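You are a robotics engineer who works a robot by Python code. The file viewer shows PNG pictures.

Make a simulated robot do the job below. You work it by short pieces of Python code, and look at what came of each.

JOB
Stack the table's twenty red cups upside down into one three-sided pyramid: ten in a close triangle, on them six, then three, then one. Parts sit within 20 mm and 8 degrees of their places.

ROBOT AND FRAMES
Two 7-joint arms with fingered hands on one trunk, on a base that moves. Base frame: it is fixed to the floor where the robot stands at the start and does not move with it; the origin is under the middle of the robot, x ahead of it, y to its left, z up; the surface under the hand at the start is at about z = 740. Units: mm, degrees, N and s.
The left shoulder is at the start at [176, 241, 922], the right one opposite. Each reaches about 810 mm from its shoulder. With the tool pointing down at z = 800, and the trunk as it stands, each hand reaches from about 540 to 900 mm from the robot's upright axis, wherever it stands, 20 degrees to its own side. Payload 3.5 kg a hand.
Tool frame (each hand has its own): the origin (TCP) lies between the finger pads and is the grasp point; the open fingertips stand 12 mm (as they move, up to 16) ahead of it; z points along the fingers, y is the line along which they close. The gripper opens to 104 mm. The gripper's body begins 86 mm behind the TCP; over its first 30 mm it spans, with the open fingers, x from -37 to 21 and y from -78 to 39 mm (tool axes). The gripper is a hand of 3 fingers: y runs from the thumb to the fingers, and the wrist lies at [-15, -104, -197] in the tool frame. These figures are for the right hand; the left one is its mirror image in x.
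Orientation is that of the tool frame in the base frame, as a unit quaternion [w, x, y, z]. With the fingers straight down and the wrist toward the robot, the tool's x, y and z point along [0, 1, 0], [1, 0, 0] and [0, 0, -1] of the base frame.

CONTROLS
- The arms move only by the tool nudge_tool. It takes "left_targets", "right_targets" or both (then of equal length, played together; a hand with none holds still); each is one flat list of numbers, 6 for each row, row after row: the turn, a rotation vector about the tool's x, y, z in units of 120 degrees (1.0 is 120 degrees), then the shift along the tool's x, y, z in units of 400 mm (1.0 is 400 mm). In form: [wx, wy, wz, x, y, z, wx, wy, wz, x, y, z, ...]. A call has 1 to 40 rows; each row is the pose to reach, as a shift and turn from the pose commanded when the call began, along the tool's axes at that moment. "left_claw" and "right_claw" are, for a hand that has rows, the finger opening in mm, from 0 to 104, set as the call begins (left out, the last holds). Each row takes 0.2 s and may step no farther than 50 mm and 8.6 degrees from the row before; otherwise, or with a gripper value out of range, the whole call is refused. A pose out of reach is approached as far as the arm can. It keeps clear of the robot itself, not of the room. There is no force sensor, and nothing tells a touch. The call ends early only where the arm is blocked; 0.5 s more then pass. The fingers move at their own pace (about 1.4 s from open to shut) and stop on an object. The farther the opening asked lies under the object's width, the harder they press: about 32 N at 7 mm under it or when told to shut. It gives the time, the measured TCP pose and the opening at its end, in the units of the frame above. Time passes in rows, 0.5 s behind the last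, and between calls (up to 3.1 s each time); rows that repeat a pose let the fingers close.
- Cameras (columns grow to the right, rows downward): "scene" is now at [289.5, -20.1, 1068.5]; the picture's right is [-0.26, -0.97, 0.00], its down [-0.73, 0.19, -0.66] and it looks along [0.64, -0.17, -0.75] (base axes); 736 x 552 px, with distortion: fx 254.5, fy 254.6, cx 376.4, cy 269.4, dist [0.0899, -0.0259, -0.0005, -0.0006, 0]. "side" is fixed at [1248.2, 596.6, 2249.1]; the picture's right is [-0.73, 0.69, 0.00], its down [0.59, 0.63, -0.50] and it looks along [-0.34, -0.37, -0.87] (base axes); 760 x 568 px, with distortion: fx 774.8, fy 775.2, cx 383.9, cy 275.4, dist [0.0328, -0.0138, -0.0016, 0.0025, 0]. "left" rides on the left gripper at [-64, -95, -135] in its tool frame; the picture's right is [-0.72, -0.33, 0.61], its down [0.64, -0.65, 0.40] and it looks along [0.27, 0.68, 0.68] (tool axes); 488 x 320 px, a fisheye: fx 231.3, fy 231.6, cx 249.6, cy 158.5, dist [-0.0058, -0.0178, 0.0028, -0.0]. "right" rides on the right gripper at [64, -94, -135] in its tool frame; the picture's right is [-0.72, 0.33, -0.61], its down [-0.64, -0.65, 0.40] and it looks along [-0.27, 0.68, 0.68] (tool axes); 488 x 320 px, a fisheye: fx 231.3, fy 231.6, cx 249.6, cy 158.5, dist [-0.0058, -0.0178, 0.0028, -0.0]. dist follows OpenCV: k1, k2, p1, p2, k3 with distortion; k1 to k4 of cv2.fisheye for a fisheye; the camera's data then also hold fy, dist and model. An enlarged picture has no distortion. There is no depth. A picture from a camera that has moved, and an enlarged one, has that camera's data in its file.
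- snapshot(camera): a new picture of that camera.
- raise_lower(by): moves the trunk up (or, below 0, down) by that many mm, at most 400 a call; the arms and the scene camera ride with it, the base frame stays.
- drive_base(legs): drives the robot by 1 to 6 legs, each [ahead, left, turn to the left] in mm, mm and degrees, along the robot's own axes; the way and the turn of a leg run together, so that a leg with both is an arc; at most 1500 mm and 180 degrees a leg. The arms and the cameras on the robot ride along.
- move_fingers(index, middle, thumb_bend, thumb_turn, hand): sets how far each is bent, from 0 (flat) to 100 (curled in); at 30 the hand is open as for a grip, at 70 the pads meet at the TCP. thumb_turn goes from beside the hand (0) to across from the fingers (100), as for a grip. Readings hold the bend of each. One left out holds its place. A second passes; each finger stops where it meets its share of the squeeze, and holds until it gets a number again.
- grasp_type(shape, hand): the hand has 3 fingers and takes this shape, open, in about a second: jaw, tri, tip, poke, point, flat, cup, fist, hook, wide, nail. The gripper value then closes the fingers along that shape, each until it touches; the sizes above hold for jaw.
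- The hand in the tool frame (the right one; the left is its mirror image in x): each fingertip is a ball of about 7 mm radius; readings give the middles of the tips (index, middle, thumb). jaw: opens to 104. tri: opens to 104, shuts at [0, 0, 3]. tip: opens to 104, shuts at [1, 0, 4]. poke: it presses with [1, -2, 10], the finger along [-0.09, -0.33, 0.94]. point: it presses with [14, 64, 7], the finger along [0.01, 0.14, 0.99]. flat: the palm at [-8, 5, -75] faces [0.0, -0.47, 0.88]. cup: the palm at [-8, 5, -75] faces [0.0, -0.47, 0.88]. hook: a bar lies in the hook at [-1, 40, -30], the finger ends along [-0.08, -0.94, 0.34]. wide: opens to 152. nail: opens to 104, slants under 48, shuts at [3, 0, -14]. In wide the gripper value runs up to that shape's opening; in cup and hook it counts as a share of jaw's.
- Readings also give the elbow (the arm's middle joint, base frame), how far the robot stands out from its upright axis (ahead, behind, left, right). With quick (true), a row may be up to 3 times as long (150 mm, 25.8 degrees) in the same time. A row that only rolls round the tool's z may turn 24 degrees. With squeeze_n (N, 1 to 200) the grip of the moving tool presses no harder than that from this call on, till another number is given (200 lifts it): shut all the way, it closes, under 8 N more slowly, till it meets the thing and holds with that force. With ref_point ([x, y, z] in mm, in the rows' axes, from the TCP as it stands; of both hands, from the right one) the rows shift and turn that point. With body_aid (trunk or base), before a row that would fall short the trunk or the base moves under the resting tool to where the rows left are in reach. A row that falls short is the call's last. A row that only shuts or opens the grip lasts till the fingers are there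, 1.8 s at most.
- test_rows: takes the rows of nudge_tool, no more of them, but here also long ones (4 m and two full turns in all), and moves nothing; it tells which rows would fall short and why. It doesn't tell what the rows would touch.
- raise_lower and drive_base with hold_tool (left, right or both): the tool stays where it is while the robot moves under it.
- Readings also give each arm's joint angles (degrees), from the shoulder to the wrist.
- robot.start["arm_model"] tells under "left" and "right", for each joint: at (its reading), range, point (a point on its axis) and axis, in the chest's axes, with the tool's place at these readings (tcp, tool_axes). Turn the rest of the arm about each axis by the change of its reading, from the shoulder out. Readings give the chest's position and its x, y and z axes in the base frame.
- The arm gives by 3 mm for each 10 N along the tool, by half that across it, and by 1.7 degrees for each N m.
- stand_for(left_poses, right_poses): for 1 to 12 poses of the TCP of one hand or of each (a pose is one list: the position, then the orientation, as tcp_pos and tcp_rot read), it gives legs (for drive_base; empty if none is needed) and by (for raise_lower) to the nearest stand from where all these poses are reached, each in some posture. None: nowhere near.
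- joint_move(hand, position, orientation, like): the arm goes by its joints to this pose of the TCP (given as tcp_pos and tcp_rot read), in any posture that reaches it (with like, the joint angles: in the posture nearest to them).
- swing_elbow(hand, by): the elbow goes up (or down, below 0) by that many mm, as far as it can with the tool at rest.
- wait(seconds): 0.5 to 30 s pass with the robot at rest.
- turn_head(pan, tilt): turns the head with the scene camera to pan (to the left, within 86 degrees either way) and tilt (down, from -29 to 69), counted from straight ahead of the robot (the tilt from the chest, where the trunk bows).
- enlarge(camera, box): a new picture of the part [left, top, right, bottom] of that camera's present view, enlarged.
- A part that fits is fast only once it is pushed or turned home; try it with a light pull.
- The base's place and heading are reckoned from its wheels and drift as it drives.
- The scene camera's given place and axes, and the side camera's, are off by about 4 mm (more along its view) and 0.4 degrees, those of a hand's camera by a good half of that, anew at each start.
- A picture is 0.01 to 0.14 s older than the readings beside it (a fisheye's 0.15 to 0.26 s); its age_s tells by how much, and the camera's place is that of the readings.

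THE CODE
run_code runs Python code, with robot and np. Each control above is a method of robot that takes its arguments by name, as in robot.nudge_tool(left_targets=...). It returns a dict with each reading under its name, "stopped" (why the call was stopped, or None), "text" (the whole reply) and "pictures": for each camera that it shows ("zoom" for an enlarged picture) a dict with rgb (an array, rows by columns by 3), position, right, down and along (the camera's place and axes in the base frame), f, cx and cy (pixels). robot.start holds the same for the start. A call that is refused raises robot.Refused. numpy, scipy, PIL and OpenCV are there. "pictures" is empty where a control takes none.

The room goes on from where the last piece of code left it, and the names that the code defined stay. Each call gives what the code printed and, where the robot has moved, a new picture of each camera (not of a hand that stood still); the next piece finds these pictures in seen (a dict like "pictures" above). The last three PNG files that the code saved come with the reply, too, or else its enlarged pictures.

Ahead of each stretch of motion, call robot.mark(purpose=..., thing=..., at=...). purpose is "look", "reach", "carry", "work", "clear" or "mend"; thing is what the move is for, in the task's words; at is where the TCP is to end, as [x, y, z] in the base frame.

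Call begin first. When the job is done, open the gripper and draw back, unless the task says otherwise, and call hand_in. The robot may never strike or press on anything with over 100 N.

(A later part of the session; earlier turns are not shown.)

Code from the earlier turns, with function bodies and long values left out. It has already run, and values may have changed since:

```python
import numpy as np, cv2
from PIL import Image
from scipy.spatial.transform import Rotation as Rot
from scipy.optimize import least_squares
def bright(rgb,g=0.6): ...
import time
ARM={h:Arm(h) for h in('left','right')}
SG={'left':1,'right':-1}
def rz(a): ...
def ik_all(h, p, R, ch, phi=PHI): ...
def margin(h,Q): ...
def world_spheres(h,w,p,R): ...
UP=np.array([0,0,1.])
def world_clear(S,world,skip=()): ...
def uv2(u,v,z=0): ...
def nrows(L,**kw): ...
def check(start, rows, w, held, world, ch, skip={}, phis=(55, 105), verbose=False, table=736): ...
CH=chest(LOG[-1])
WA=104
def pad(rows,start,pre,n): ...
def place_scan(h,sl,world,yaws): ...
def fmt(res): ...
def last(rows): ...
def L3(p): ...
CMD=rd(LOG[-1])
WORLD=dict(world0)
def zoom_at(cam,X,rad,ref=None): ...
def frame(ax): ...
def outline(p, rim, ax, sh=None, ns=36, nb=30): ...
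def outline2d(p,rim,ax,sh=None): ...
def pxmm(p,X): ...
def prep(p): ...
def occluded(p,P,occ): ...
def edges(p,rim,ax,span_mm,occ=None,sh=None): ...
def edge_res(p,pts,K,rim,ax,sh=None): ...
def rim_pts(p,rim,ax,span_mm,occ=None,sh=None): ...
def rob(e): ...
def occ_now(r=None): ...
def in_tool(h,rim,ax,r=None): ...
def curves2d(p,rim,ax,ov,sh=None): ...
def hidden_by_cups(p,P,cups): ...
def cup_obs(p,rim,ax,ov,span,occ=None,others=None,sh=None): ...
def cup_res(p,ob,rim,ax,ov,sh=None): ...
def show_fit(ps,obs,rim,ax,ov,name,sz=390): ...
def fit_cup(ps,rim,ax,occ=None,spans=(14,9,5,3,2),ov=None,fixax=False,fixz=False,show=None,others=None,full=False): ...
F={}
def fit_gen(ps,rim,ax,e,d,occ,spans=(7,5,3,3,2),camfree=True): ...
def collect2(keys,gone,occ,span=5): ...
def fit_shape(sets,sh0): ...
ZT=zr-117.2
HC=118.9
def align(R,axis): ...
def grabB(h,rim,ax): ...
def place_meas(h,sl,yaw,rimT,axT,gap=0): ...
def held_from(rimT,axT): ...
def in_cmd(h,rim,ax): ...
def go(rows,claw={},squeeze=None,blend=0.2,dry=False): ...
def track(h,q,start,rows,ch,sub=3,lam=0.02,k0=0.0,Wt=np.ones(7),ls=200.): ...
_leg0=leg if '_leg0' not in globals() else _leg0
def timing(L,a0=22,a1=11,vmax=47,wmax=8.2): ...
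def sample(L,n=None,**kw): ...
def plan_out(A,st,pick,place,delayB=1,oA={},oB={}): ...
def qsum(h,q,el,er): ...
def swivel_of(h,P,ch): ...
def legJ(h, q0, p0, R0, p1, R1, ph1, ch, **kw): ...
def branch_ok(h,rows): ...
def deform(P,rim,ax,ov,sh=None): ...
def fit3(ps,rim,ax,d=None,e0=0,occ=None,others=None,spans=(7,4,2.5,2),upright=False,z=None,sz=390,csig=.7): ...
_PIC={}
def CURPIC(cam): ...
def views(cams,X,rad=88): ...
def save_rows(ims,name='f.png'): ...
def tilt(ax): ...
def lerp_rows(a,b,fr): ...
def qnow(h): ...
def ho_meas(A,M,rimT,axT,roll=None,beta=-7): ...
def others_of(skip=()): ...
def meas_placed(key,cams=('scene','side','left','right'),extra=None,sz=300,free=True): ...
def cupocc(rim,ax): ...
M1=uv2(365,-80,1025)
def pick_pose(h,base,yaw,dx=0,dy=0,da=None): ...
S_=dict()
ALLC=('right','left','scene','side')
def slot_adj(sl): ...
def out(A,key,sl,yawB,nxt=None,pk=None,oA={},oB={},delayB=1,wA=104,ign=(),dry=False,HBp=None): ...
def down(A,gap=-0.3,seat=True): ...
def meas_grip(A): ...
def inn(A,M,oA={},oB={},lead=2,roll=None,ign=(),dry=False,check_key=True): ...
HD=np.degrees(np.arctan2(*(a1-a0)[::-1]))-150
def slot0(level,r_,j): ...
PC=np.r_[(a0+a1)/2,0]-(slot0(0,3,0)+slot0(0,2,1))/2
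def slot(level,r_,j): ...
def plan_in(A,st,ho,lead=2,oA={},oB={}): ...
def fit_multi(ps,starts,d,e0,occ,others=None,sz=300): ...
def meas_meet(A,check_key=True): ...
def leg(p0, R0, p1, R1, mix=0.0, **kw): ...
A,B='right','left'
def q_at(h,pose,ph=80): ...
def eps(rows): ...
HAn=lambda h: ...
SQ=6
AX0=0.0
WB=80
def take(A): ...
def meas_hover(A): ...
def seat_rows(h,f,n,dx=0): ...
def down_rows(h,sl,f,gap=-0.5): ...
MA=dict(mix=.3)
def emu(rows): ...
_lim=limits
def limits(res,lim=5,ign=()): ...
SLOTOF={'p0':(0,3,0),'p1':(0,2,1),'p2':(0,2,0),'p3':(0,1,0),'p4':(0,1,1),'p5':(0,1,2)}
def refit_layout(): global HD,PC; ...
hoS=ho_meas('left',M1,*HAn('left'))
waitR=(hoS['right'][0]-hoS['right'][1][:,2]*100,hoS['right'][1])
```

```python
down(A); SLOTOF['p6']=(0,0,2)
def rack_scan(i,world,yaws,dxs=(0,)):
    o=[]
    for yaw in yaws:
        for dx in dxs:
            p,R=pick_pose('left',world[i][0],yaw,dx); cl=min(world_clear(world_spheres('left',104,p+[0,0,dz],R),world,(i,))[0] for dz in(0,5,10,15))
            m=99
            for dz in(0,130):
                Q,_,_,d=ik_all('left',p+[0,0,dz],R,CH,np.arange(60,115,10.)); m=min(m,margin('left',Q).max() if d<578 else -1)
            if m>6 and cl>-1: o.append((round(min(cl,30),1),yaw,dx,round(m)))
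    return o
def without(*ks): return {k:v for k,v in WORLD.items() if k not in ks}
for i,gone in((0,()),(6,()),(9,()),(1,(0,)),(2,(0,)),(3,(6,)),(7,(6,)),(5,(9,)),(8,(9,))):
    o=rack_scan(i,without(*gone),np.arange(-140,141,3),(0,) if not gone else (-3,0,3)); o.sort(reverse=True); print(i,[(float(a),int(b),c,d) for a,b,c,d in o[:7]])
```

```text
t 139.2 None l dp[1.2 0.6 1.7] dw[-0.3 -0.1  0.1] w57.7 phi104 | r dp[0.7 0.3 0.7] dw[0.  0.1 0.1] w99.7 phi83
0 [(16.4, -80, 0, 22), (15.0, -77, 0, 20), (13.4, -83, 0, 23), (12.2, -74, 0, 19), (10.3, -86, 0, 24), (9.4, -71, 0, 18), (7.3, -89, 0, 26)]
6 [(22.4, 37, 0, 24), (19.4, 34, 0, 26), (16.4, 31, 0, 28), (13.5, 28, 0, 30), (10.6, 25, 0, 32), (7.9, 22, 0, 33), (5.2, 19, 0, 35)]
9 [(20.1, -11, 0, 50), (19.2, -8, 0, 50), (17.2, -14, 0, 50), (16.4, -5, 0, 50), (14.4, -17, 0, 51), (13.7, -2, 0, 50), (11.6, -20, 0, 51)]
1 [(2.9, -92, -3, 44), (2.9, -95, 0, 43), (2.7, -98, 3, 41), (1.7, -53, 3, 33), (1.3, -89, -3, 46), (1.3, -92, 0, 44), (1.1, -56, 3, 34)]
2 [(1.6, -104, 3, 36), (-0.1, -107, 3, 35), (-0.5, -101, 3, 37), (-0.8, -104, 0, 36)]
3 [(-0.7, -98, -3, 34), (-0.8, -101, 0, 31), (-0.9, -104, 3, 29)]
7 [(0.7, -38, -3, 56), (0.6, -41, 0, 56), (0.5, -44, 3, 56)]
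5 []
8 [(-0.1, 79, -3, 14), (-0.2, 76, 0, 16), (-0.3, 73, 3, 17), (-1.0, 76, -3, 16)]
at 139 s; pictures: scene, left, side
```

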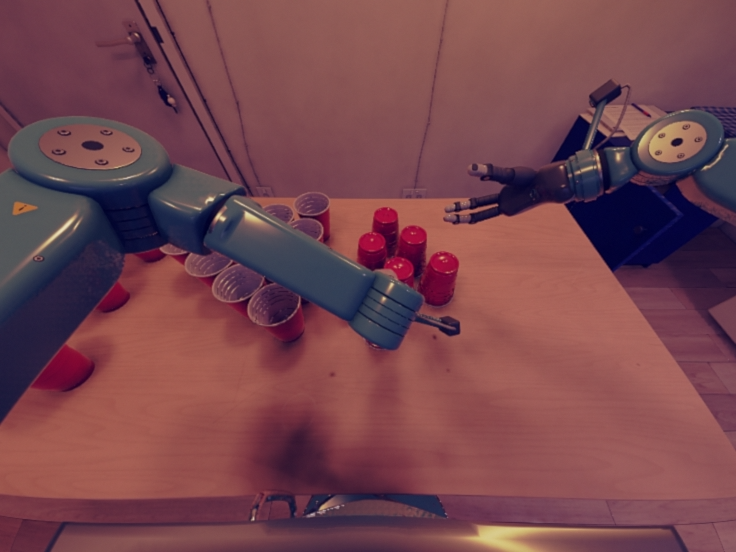

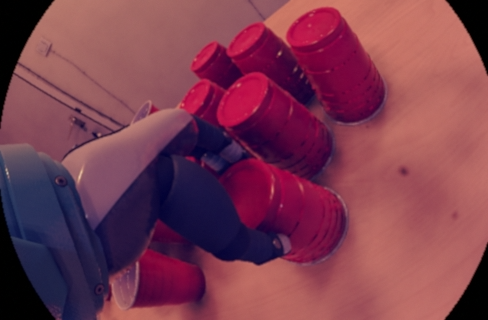

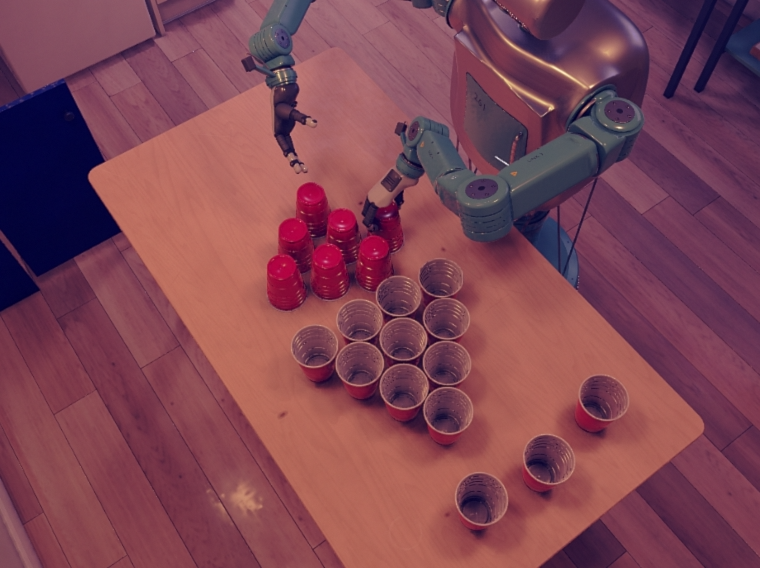

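```python
open('/workdir/plan7.py','w').write('''
_leg6=leg if '_leg6' not in globals() else _leg6
def leg(p0,R0,p1,R1,pre=0,post=0,mix=0.0,ov=(.62,.25),**kw):
    if not pre and not post: return _leg6(p0,R0,p1,R1,mix=mix,**kw)
    P,F,_,_=_leg0(p0,R0,p1,R1,**kw); Ra=rz(pre)@R0; Rb=rz(-post)@R1
    if pre: g=np.clip(F/ov[0],0,1); h=np.clip((F-ov[1])/(1-ov[1]),0,1); yaw=-pre*(1-(1-(1-g)**1.5))
    else: g=np.clip((1-F)/ov[0],0,1); h=1-np.clip((1-F-ov[1])/(1-ov[1]),0,1); yaw=post*(1-g)**1.5
    h=h**1.25 if pre else 1-(1-h)**1.25
    Rs=Rot.from_matrix(Ra)*Rot.from_rotvec(np.outer(h,Rot.from_matrix(Ra.T@Rb).as_rotvec()))
    if mix:
        e0=Rot.from_matrix(Ra).as_euler('ZYX'); e1=Rot.from_matrix(Rb).as_euler('ZYX'); de=(e1-e0+np.pi)%(2*np.pi)-np.pi
        Re=Rot.from_euler('ZYX',e0+np.outer(h,de)); Rs=Rs*Rot.from_rotvec((Rs.inv()*Re).as_rotvec()*mix)
    return P,Rot.from_euler('z',yaw[:,None],degrees=True)*Rs
''')
exec(open('/workdir/plan7.py').read())
A,B='left','right'
pk=pick_pose(A,WORLD[0][0],-76)
rw=sample(leg(*CMD[A],*pk,l0=38,l1=42,a=55,b=55,win=(0,1)),a0=16); rows={A:rw,B:[CMD[B]]*len(rw)}
q,el,er=track(A,qnow(A),CMD[A],rw,CH); print(len(rw),fmt(check(CMD,rows,{A:104,B:100},{},WORLD,CH,skip={A:(0,'p6')},phis=(70,100))),qsum(A,q,el,er))
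print([ (int(world_clear(world_spheres(A,104,*x),WORLD,(0,))[0])) for x in rw])
H_=ho_meas(A,M1,*HAn(A))[A]
for pre in(0,40,60,75):
    rw2=sample(leg(*pk,*H_,l0=70,a=90,b=30,d0=UP,win=(.03,1),mix=.3,pre=pre),a0=16,a1=22); print(pre,len(rw2),'eps%.0f'%eps(rw2),qsum(A,*track(A,q[-1],pk,rw2,CH)))
```

```text
14 ljoint:8@7.0/272 lhand:2@0.5/p4 rjoint:40@0.5/403 l q[113, 63, -122, 122, 94, -33, -17] m8 step23 q6max-33 elz1134 err0
[2, 8, 29, 38, 45, 50, 52, 54, 58, 49, 37, 21, 16, 14]
0 23 eps37 l q[126, 45, -126, 108, 152, -21, 95] m12 step8 q6max-21 elz1149 err0
40 24 eps31 l q[117, 49, -113, 108, 133, -26, 110] m17 step15 q6max-26 elz1149 err0
60 25 eps28 l q[112, 50, -106, 108, 125, -29, 115] m13 step15 q6max-29 elz1149 err0
75 25 eps26 l q[109, 50, -102, 108, 122, -31, 118] m11 step15 q6max-31 elz1149 err0
at 139 s; pictures: none, as the robot has not moved
```

```python
HBn=lambda h:(np.array([2*SG[h],0,93.]),np.array([0,0,1.]))
def simulate(PLAN,q,st,W,k0=0,k1=99,first_in=True):
    q=dict(q); W=dict(W); A,B='left','right'
    for k in range(k0,min(k1,len(PLAN))):
        c=PLAN[k]; W.pop(c['cup'],None); prev=PLAN[k-1]['key'] if k else None
        ho=ho_meas(A,np.array(c['M'],float),*HAn(A),c.get('roll'),c.get('beta',-7))
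        rows=plan_in(A,st,ho,2,c.get('iA',MA),c.get('iB',{}))
        res=check(st,rows,{A:97,B:WB},{A:held_from(*HAn(A))},W,CH,skip={B:(prev,)},phis=(70,100)); o=[]
        for h in(A,B): T=track(h,q[h],st[h],rows[h],CH,sub=2); q[h]=T[0][-1]; o.append(qsum(h,*T))
        print(k,c['cup'],'IN',len(rows[A]),'eps%.0f'%eps(rows[A]),fmt({a:b for a,b in res.items() if 'joint' not in a}),'\n     ',*o); st=last(rows)
        sl=slot(*c['slot']); pl=place_meas(B,sl,c['yB'],*HBn(B)); n_=PLAN[k+1] if k+1<len(PLAN) else None
        pk=pick_pose(A,W[n_['cup']][0],n_['yA']) if n_ else (st[A][0]-st[A][1][:,2]*120,st[A][1])
        rows=plan_out(A,st,pk,pl,c.get('delay',1),n_.get('oA',{}) if n_ else dict(l0=0,l1=0,a=20,b=0),c.get('oB',MA))
        res=check(st,rows,{A:WA,B:62},{B:held_from(*HBn(B))},W,CH,skip={A:(n_['cup'] if n_ else None,)},phis=(70,100)); o=[]
        for h in(A,B): T=track(h,q[h],st[h],rows[h],CH,sub=2); q[h]=T[0][-1]; o.append(qsum(h,*T))
        print(k,c['slot'],'OUT',len(rows[A]),'eps%.0f'%eps(rows[B]),fmt({a:b for a,b in res.items() if 'joint' not in a}),'\n     ',*o); st=last(rows); st[B]=pl
        W[c['key']]=(sl+[0,0,HC],-UP)
    return q,st,W
M1=uv2(365,-80,1025); M2=[705,5,1085]; M3=[705,25,1170]
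big=dict(mix=.3,pre=60,l0=70,a=90,win=(.03,1))
PLAN=[dict(cup=0,yA=-76,M=M1,slot=(0,0,1),yB=15,iA=big,iB=dict(l0=0,a=0,b=20,l1=45)),
dict(cup=1,yA=-95,M=M1,slot=(0,0,0),yB=40,iA=dict(big,pre=70),oA=dict(post=-70)),
dict(cup=6,yA=32,M=M1,slot=(0,0,3),yB=35),
dict(cup=3,yA=-10,M=M2,slot=(1,0,0),yB=35),
dict(cup=7,yA=42,M=M2,slot=(1,1,0),yB=20),
dict(cup=2,yA=-70,M=M2,slot=(1,2,0),yB=5,iA=big,oA=dict(post=-55)),
dict(cup=4,yA=-13,M=M2,slot=(1,0,1),yB=15),
dict(cup=9,yA=-10,M=M2,slot=(1,1,1),yB=25),
dict(cup=8,yA=30,M=M2,slot=(1,0,2),yB=35),
dict(cup=5,yA=5,M=M3,slot=(2,0,0),yB=25),
dict(cup=19,yA=22,M=M3,slot=(2,1,0),yB=20),
dict(cup=18,yA=15,M=M3,slot=(2,0,1),yB=35),
dict(cup=17,yA=0,M=[705,35,1200],slot=(3,0,0),yB=30)]
for k,c in enumerate(PLAN): c['key']='p%d'%(k+7)
qS={A:q[-1],B:np.array(qnow(B))}; stS={A:pk,B:CMD[B]}
t0=time.time(); S1=simulate(PLAN,qS,stS,WORLD,0,6); print(time.time()-t0)
```

```text
0 0 IN 28 eps28 lhand:14@1.0/1 cupX:38@20.5 lcup:5@6.5/1 
      l q[112, 50, -107, 108, 126, -29, 115] m13 step15 q6max-29 elz1145 err0 r q[91, 50, -79, 107, 107, -42, 126] m37 step1 q6max-42 elz1094 err0
0 (0, 0, 1) OUT 28 eps30 lhand:3@27.0/4 rhand:22@28.0/p4 cupX:27@5.0 rcup:12@25.5/p4 
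      l q[96, 46, -99, 88, 119, -54, -59] m35 step15 q6max-29 elz1105 err0 r q[96, 46, -102, 134, 40, -69, 77] m8 step7 q6max-42 elz1096 err0
1 1 IN 29 eps29 lhand:4@2.0/4 rhand:11@1.0/p4 cupX:29@24.5 lcup:6@3.0/3 
      l q[113, 50, -107, 108, 126, -29, 115] m35 step15 q6max-29 elz1105 err0 r q[94, 50, -83, 107, 109, -40, 125] m9 step5 q6max-40 elz1089 err0
1 (0, 0, 0) OUT 24 eps33 lhand:17@22.5/3 rhand:21@24.0/p3 cupX:28@4.5 rcup:10@19.5/p7 
      l q[104, 0, -132, 37, 87, -60, 85] m15 step6 q6max-29 elz1125 err0 r q[86, 69, -89, 125, 70, -46, 13] m17 step8 q6max-40 elz1094 err0
2 6 IN 22 eps23 lhand:18@2.0/3 rhand:10@0.5/p3 cupX:25@19.0 lcup:-1@7.0/3 
      l q[111, 50, -105, 108, 124, -30, 116] m15 step6 q6max-30 elz1125 err0 r q[98, 50, -88, 107, 112, -38, 124] m18 step10 q6max-38 elz1086 err0
2 (0, 0, 3) OUT 24 eps33 lhand:12@24.0/7 rhand:37@24.0/p5 cupX:27@6.0 rcup:9@22.0/p5 
      l q[112, 33, -122, 93, 57, -47, 77] m25 step7 q6max-30 elz1153 err0 r q[105, 9, -109, 116, 47, -61, 81] m26 step7 q6max-38 elz1117 err0
3 3 IN 21 eps27 lhand:11@1.0/7 rhand:30@1.0/p5 cupX:24@16.5 lcup:5@3.0/7 
      l q[118, 67, -103, 102, 139, -51, 99] m25 step10 q6max-47 elz1162 err0 r q[102, 29, -82, 101, 94, -42, 151] m21 step9 q6max-42 elz1125 err0
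3 (1, 0, 0) OUT 24 eps33 lhand:21@24.0/8 cupX:27@4.5 
      l q[111, 18, -130, 66, 76, -66, 105] m17 step4 q6max-51 elz1162 err0 r q[101, 58, -81, 125, 79, -64, 28] m19 step10 q6max-42 elz1133 err0
4 7 IN 22 eps22 lhand:20@0.5/8 cupX:30@19.0 lcup:4@6.5/4 
      l q[117, 67, -100, 102, 138, -52, 100] m17 step5 q6max-52 elz1162 err0 r q[103, 29, -83, 101, 95, -41, 151] m19 step11 q6max-41 elz1124 err0
4 (1, 1, 0) OUT 26 eps30 lhand:10@26.0/4 rhand:25@26.0/p10 cupX:25@4.5 rcup:13@23.5/p10 
      l q[103, 70, -109, 108, 107, -41, -37] m25 step14 q6max-41 elz1123 err0 r q[109, 38, -92, 108, 70, -64, 48] m21 step9 q6max-41 elz1140 err0
5 2 IN 27 eps27 lhand:10@0.5/4 rhand:13@0.5/p10 cupX:26@23.5 lcup:6@3.0/5 
      l q[115, 67, -98, 102, 137, -52, 101] m23 step14 q6max-41 elz1123 err0 r q[103, 29, -84, 101, 96, -41, 151] m21 step8 q6max-41 elz1137 err0
5 (1, 2, 0) OUT 21 eps28 lhand:17@21.0/8 rhand:30@21.0/p11 cupX:30@4.5 rcup:12@19.0/p11 
      l q[106, 54, -113, 106, 53, -49, 64] m26 step9 q6max-49 elz1135 err0 r q[114, 17, -100, 82, 71, -64, 60] m21 step10 q6max-41 elz1142 err0
5.27218222618103
at 139 s; pictures: none, as the robot has not moved
```

```python
tall=dict(mix=.3,l0=100,a=65,win=(.03,1))
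for k in(2,3,4,6,7,8): PLAN[k]['iA']=tall
for k in(0,1,5): PLAN[k]['iA']=dict(PLAN[k]['iA'],l0=95,a=70)
S2=simulate(PLAN,*S1,6,13)
```

```text
6 4 IN 21 eps27 lhand:17@0.5/8 rhand:21@1.0/p11 cupX:27@17.5 lcup:9@3.0/5 
      l q[114, 67, -97, 102, 137, -52, 101] m27 step9 q6max-49 elz1135 err0 r q[104, 29, -85, 101, 96, -40, 150] m22 step10 q6max-40 elz1139 err0
6 (1, 0, 1) OUT 22 eps30 lhand:21@22.0/8 rhand:28@22.0/p11 cupX:30@4.0 rcup:12@20.0/p11 
      l q[102, 67, -108, 87, 75, -38, 26] m26 step6 q6max-38 elz1122 err0 r q[116, 35, -97, 127, 65, -73, 76] m17 step9 q6max-40 elz1145 err0
7 9 IN 21 eps27 lhand:21@1.0/8 rhand:20@1.0/p11 cupX:26@18.0 lcup:11@3.0/8 
      l q[112, 67, -95, 102, 136, -53, 102] m28 step8 q6max-38 elz1122 err0 r q[104, 29, -84, 101, 96, -40, 151] m16 step9 q6max-40 elz1139 err0
7 (1, 1, 1) OUT 23 eps31 lhand:12@21.5/5 rhand:24@23.0/p13 cupX:26@4.5 rcup:12@21.0/p12 
      l q[109, 43, -120, 86, 57, -64, 94] m27 step6 q6max-53 elz1148 err0 r q[112, 23, -95, 102, 70, -63, 54] m21 step10 q6max-40 elz1144 err0
8 8 IN 21 eps23 lhand:13@2.0/5 rhand:12@0.5/p13 cupX:28@17.5 lcup:8@3.0/5 
      l q[110, 67, -93, 102, 135, -53, 102] m27 step8 q6max-53 elz1148 err0 r q[103, 29, -83, 101, 95, -41, 151] m21 step10 q6max-41 elz1135 err0
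8 (1, 0, 2) OUT 23 eps33 rhand:41@23.0/p14 cupX:26@4.5 rcup:12@21.0/p13 
      l q[104, 68, -111, 113, 47, -57, 74] m28 step8 q6max-53 elz1126 err0 r q[112, 21, -93, 117, 68, -66, 61] m21 step10 q6max-41 elz1140 err0
9 5 IN 21 eps25 rhand:34@1.0/p14 cupX:26@17.5 
      l q[118, 66, -87, 96, 137, -65, 108] m27 step10 q6max-57 elz1126 err0 r q[111, 24, -78, 95, 101, -49, 152] m20 step9 q6max-49 elz1170 err0
9 (2, 0, 0) OUT 23 eps31 cupX:31@4.0 
      l q[96, 53, -102, 41, 86, -41, 24] m25 step7 q6max-41 elz1102 err0 r q[117, 42, -77, 113, 86, -79, 42] m20 step10 q6max-49 elz1183 err0
10 19 IN 21 eps23 cupX:30@18.0 
      l q[117, 66, -85, 96, 136, -66, 109] m22 step9 q6max-41 elz1102 err0 r q[111, 24, -78, 95, 102, -49, 152] m20 step10 q6max-49 elz1178 err0
10 (2, 1, 0) OUT 22 eps30 rhand:25@22.0/p16 cupX:34@4.0 rcup:12@20.0/p16 
      l q[101, 86, -107, 84, 73, -40, 30] m24 step8 q6max-40 elz1120 err0 r q[120, 25, -85, 90, 83, -74, 41] m20 step10 q6max-49 elz1185 err0
11 18 IN 20 eps24 rhand:13@0.5/p16 cupX:28@17.0 
      l q[115, 66, -83, 96, 135, -66, 109] m21 step11 q6max-40 elz1120 err0 r q[112, 24, -79, 95, 102, -48, 152] m20 step11 q6max-48 elz1181 err0
11 (2, 0, 1) OUT 23 eps33 rhand:41@23.0/p17 cupX:32@4.0 rcup:12@21.0/p16 
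      l q[113, 120, -113, 110, 80, -44, -1] m24 step8 q6max-44 elz1091 err0 r q[118, 27, -79, 107, 86, -75, 42] m20 step10 q6max-48 elz1187 err0
12 17 IN 21 eps26 rhand:34@1.0/p17 cupX:25@18.0 
      l q[113, 64, -75, 92, 134, -73, 112] m16 step11 q6max-44 elz1091 err0 r q[115, 21, -77, 91, 104, -51, 152] m20 step10 q6max-51 elz1194 err0
12 (3, 0, 0) OUT 23 eps32 cupX:36@6.5 
      l q[113, 68, -74, 73, 137, -90, 97] m25 step1 q6max-73 elz1164 err0 r q[129, 25, -73, 86, 96, -86, 29] m16 step10 q6max-51 elz1203 err0
at 139 s; pictures: none, as the robot has not moved
```

```python
pk=pick_pose(A,WORLD[0][0],-76)
rw=sample(leg(*CMD[A],*pk,l0=38,l1=42,a=55,b=55,win=(0,1)),17,a0=16); print(emu({A:rw}),[int(x[0][2]-CMD[A][0][2]) for x in rw[:6]])
robot.mark(purpose='clear',thing='red cup',at=L3(rw[3][0])); go({A:[CMD[A]]+rw[:4]},claw={A:80})
robot.mark(purpose='reach',thing='red cup',at=L3(pk[0])); r=go({A:rw[4:]},claw={A:104})
sl=S_['sl']; S_.update(nxt=0)
g=meas_placed('p6',ALLC); print('placed',g['rim']-sl,g['ax'][:2]*57.3,g['info']); c=g['rim']-g['ax']*40
if np.linalg.norm(c[:2]-sl[:2])<8: WORLD['p6']=(np.r_[c[:2],ZT+HC],-UP)
b=WORLD[0][0]; f=S_['fA']=fit3(views(ALLC,b+[0,0,65]),b+[0,0,117.2],UP,None,0,occ_now(),others_of((0,)),spans=(5,3,2),sz=300)
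print('pick',in_cmd(A,f['rim'],f['ax'])[0],f['rim']-b,f['ax'][:2]*57.3,r['left_width'],r['left_fingertips'],f['info']); save_rows([g['im'],f['im']])
```

```text
l q[112, 63, -122, 122, 94, -33, -17] m8 step19 q6max-33 elz1133 err0 [8, 26, 50, 64, 73, 80]
t 141.5 None l dp[0.3 0.7 0.5] dw[-0.2 -0.3 -0. ] w81.6 phi105 | r dp[ 0.6  0.3 -0.5] dw[0.  0.2 0.1] w99.7 phi83
t 144.4 None l dp[-1.8  0.6  3.3] dw[ 0.2  0.  -0.1] w95.3 phi105 | r dp[ 0.5  0.4 -0. ] dw[ 0.  0. -0.] w99.7 phi83
placed [ 1.1 -2.6  0.9] [-0.  -0.8] ri0/0.00 le140/0.42 sc124/0.30 si109/0.31 dc1.1 sd[0.4 0.5 0.5 0.3 0.3]
pick [  0.6  -2.9 -10.8] [ -0.3   2.6 118.1] [ 0.2 -0.1] 95.3 [[-6.1, 58.2, 3.1], [10.4, 59.1, 3.4], [0.0, -59.0, 1.0]] ri29/0.21 le100/0.29 sc101/0.35 si48/0.15 dc0.8 sd[0.4 0.4 0.5 0.2 0.3]
at 146 s; pictures: scene, left, side, f.png
```

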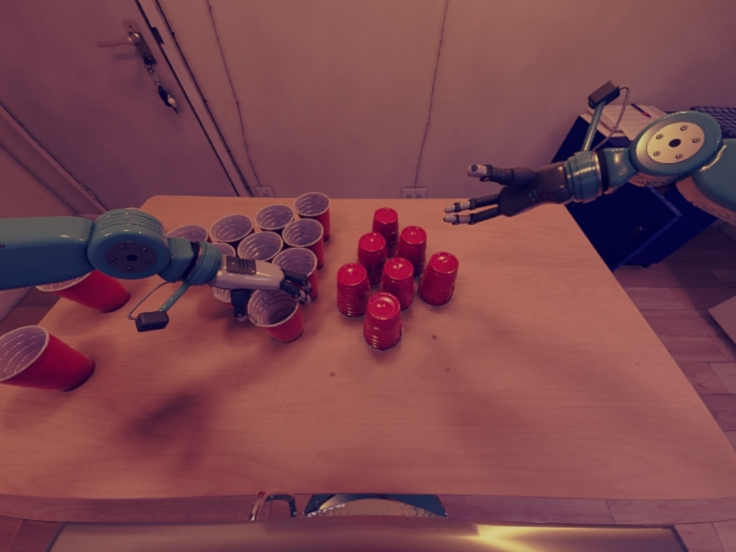

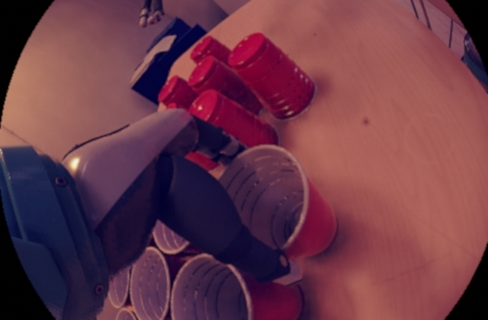

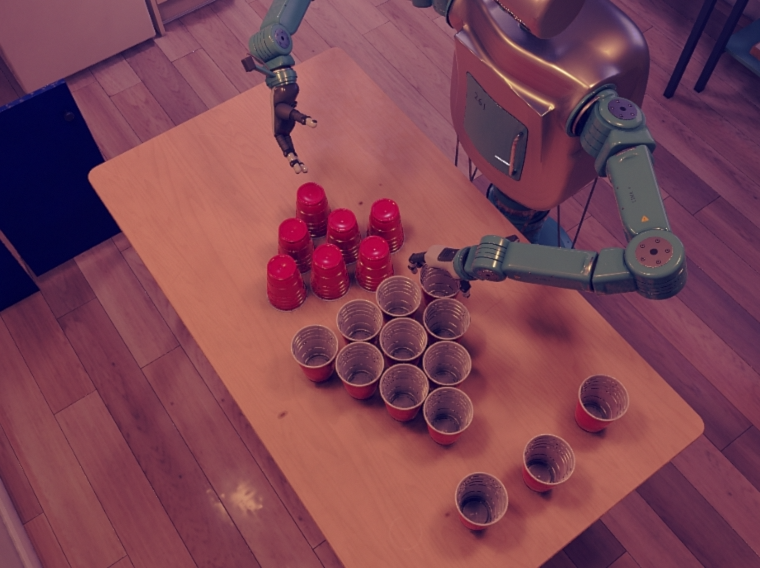

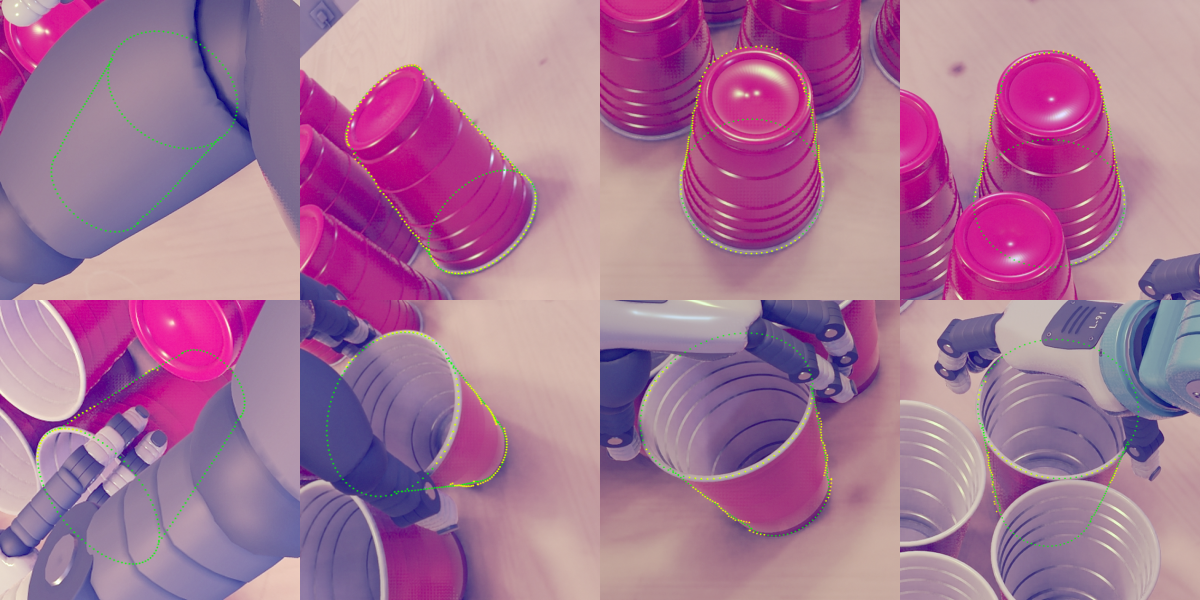

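```python
def seat_rows(h,f,n,dx=0):
    t,_=in_cmd(h,f['rim'],f['ax']); d=t-[AX0*SG[h]+dx,-.5,-10.5]; d=d*(np.abs(d)>[2,2,1.8])
    return [(CMD[h][0]+CMD[h][1]@d,CMD[h][1])]*n
rw=seat_rows(A,S_['fA'],5)
robot.mark(purpose='reach',thing='red cup (close on its rim)',at=L3(rw[-1][0]))
r=go({A:rw},claw={A:0},squeeze=SQ,blend=0); meas_grip(A)
HA=S_['HA']; assert -17<HA[0][2]<-6.5 and tilt(HA[1])<6 and abs(HA[0][0])<6
ho=ho_meas(A,M1,*HA)
LA=leg(*CMD[A],*ho[A],d0=UP,b=30,**PLAN[0]['iA']); nA=nrows(LA,a0=16,a1=22)
LB=leg(*CMD[B],*ho[B],l1=45,a=0,b=25,win=(0,1)); rb_=sample(LB,7)
rows={A:pad(sample(LA,nA,a0=16,a1=22),CMD[A],0,nA+3),B:pad(rb_,CMD[B],nA+3-7,nA+3)}
res=check(CMD,rows,{A:97,B:WB},{A:held_from(*HA)},WORLD,CH,phis=(70,100)); print(len(rows[A]),fmt(res),emu(rows)); limits(res,4)
robot.mark(purpose='carry',thing='red cup',at=L3(ho[A][0]))
r=go(rows,claw={B:WB}); print(r['left_fingertips'],r['left_bend'],r['left_joint angles']); meas_meet(A,False)
```

```text
t 147.9 None l dp[-0.9  0.3  1.2] dw[ 0.2 -0.1 -0.1] w88.4 phi106 | r dp[ 0.4  0.5 -0. ] dw[ 0.  0. -0.] w99.7 phi83
grip [  1.1  -0.9 -10.3] [0.1 0.3] [[-6.3, 53.8, 3.9], [10.7, 46.8, 4.0], [-0.2, -52.8, 3.0]] sq[-1.3 -0.9  0.1] le100/0.25 sc99/0.30 si47/0.17 dc0.5 sd[0.5 0.5 0.7 0.3 0.3]
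28 ljoint:13@7.0/295 lhand:16@0.5/1 rjoint:37@26.5/391 cupX:24@24.0 lcup:6@2.0/2 l q[112, 50, -106, 108, 125, -29, 116] m13 step15 q6max-29 elz1146 err0 | r q[93, 50, -81, 107, 107, -42, 126] m37 step5 q6max-42 elz1097 err0
t 154.0 None l dp[ 0.8  0.4 -1.7] dw[-0.2 -0.1  0.1] w88.6 phi102 | r dp[-1.  -0.5 -0.5] dw[-0.2  0.2  0.1] w83.5 phi83
[[-6.1, 52.7, 4.7], [10.7, 46.1, 4.0], [-0.2, -51.2, 4.5]] [34.0, 40.0, 35.0, 98.0] [112.5, 50.0, -107.7, 107.6, 126.6, -28.1, 113.9]
meet [  1.2  -0.  -10.2] [-4.1 -0.8] Bcorr [-6.6  3.   0.3] sq[-11.   -0.8   0.3] ri53/0.60 le69/0.28 sc114/0.61 si130/0.42 dc1.1 sd[0.4 0.5 0.5 0.3 0.4]
at 154 s; pictures: scene, right, left, side, g.png
```

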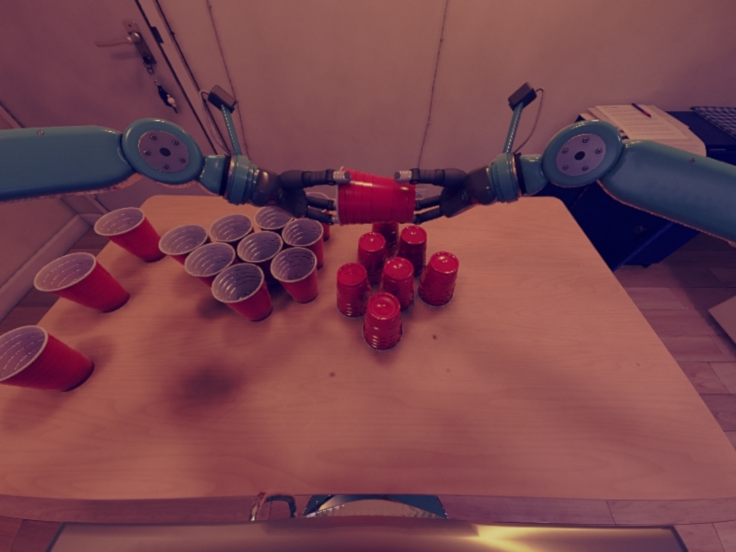

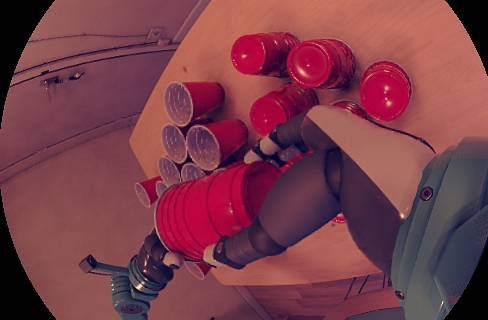

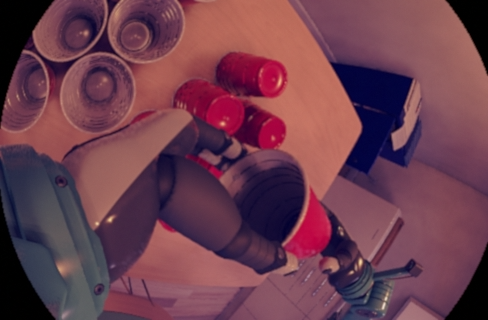

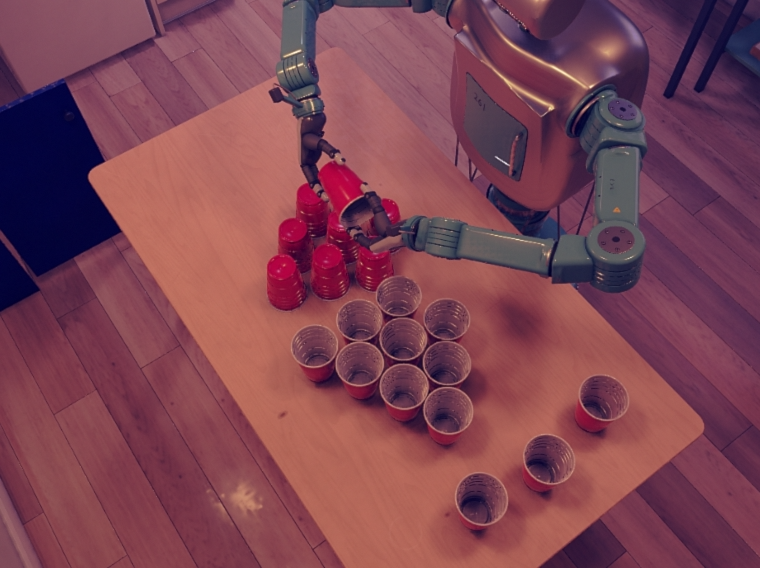

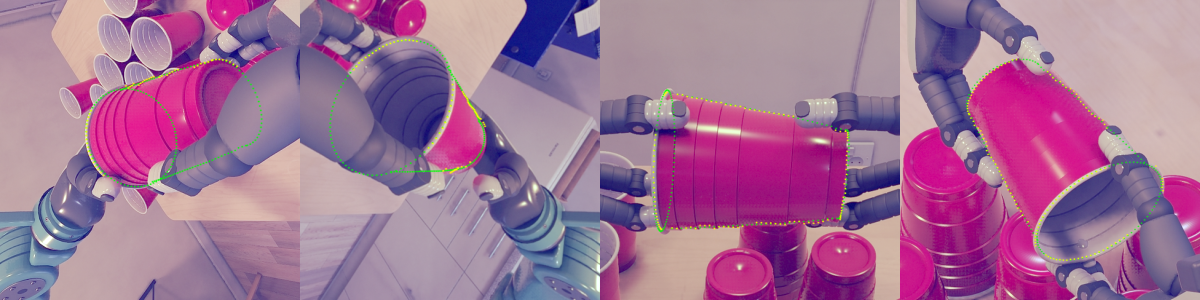

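```python
take(A)
def meas_rims(ids,cams=ALLC,extra=None):
    occ=occ_now() if extra is None else np.vstack([occ_now(),extra]); ims=[]
    for i in ids:
        b=WORLD[i][0]; g=fit3(views(cams,b+[0,0,100],75),b+[0,0,117.2],UP,None,0,occ,others_of((i,)),spans=(5,3,2),sz=200,upright=True)
        print(i,g['rim']-b,g['info']); F[i]=g; ims.append(g['im'])
    return ims
f=S_['fA']; ims=meas_rims([1,2,4,3],ALLC,cupocc(f['rim'],f['ax'])); save_rows(ims)
```

```text
t 155.5 None l dp[ 0.6  0.3 -1.4] dw[-0.2 -0.  -0. ] w88.6 phi102 | r dp[ 0.  -2.  -1.4] dw[-0.2  0.2  0.2] w62.7 phi85
took base [ -1.4  -2.1 -25. ] [0.1 0.9] [[6.0, 34.5, 4.6], [-11.0, 36.1, 4.0], [0.4, -42.1, 3.0]] sq[-10.7  -0.6   0.5] ri59/0.72 le79/0.22 sc102/0.57 si125/0.40 dc1.3 sd[0.4 0.5 0.5 0.3 0.3]
1 [ -0.2  -1.2 116.7] ri0/0.00 le64/0.20 sc137/0.33 si90/0.24 dc1.5 sd[0.4 0.3 0.6]
2 [ -0.4   0.3 117.2] ri0/0.00 le52/0.30 sc140/0.25 si98/0.26 dc0.8 sd[0.4 0.4 0.7]
4 [  0.3  -1.2 115.7] ri5/0.68 le64/0.13 sc82/0.22 si93/0.12 dc0.9 sd[0.4 0.3 0.5]
3 [  0.1  -0.8 118. ] ri121/0.37 le66/0.20 sc87/0.25 si97/0.19 dc2.0 sd[0.4 0.4 0.5]
at 155 s; pictures: scene, right, side, f.png
```

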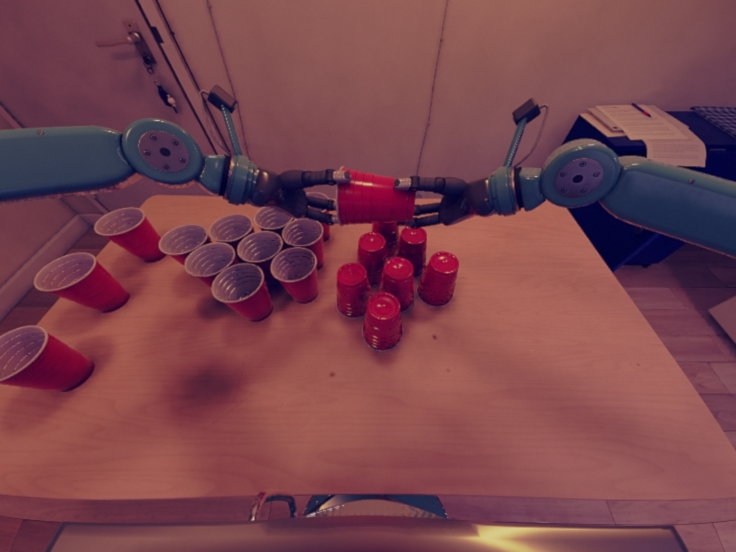

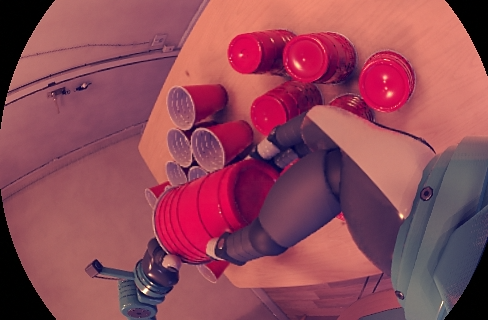

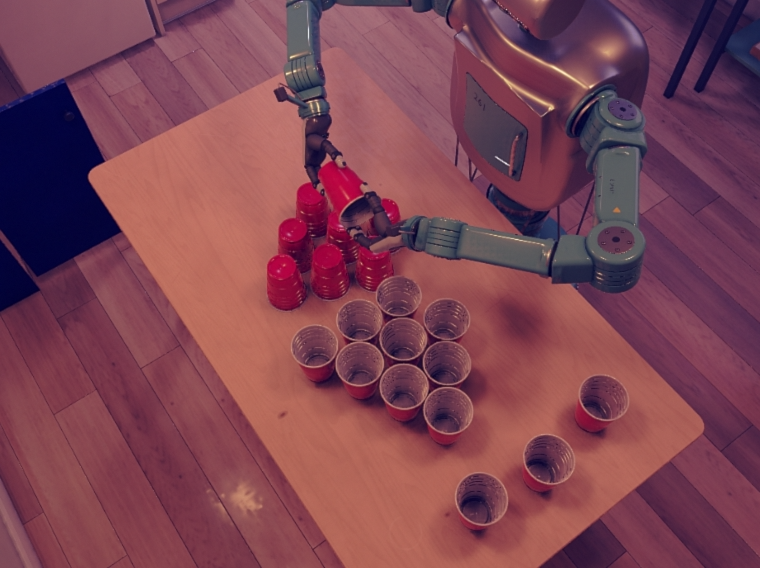

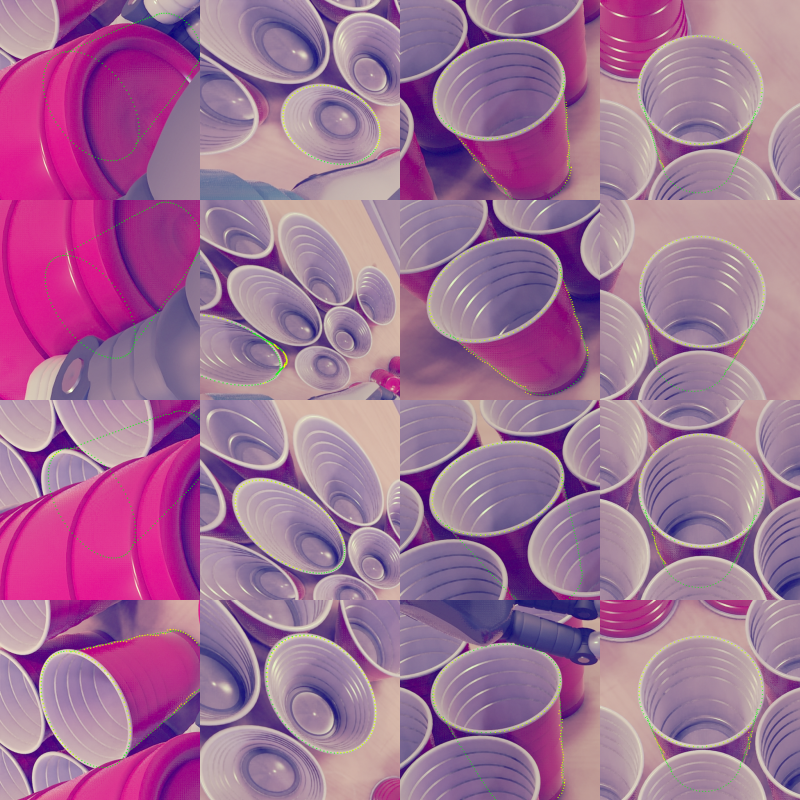

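```python
refit_layout()
sl=slot_adj(slot(0,0,1)); print(sl,place_scan(B,sl,WORLD,range(-10,51,10)))
pk=pick_pose(A,WORLD[1][0],-95); hv=(pk[0]+[0,0,30],pk[1])
out(A,'p7',slot(0,0,1),25,1,hv,oA=dict(post=-70,l1=15,b=70),oB=MA); SLOTOF['p7']=(0,0,1)
ims=meas_rims([1,2,4],('left','scene','side')); save_rows(ims,'g.png')
p_,R_=CMD[A]; th=p_+R_@[0,-59,0]
Image.fromarray(np.hstack([bright(zoom_at(c,th,50)['rgb'],.55)[:488,:700] for c in('side','left')])).save('a.png')
```

```text
layout [ 673.  -168.2    0. ] 1.71 {'p0': 0.9, 'p1': 2.5, 'p2': 8.2, 'p3': 0.4, 'p4': 3.2, 'p5': 4.3, 'p6': 0.9}
[ 589.3 -219.9  737.9] [(-10, 9, 9), (0, 11, 8), (10, 12, 8), (20, 10, 9), (30, 11, 11), (40, 10, 13), (50, 9, 17)]
OUT 27 ljoint:34@19.0/382 lhand:12@27.0/4 rjoint:10@23.0/282 rhand:20@27.0/p4 cupX:29@5.0 rcup:12@24.5/p6
l q[100, 47, -99, 90, 120, -56, -57] m35 step15 q6max-28 elz1120 err0 | r q[93, 49, -98, 132, 45, -63, 62] m10 step7 q6max-36 elz1093 err0
t 162.6 None l dp[-0.1  0.6  2.5] dw[-0.1  0.2  0.1] w99.7 phi97 | r dp[ 1.3 -0.3 -0.9] dw[ 0.   0.  -0.1] w59.5 phi93
hover [ 2.2  0.2 20.8] [1.1 0.9] inhand [-1.8  1.8 94.9] sq[-5.2 -0.1  0. ] ri63/0.32 le54/0.27 sc69/0.14 si55/0.30 dc0.5 sd[0.4 0.5 0.6 0.4 0.3]
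pick [ 0.3 -1.1 20.7] [  0.3   0.7 116.5] [-0.1 -0.1] le80/0.24 sc123/0.43 si47/0.26 dc0.8 sd[0.5 0.4 0.6 0.3 0.4]
1 [  0.3   0.6 116.5] le77/0.25 sc125/0.43 si47/0.22 dc0.8 sd[0.4 0.4 0.6]
2 [  0.4   1.1 116.3] le90/0.17 sc142/0.31 si65/0.20 dc0.8 sd[0.4 0.3 0.4]
4 [  0.2  -0.2 116.4] sc50/0.17 si93/0.13 dc0.2 sd[0.6 0.5 0.8]
at 163 s; pictures: scene, right, left, side, f.png, g.png, a.png
```

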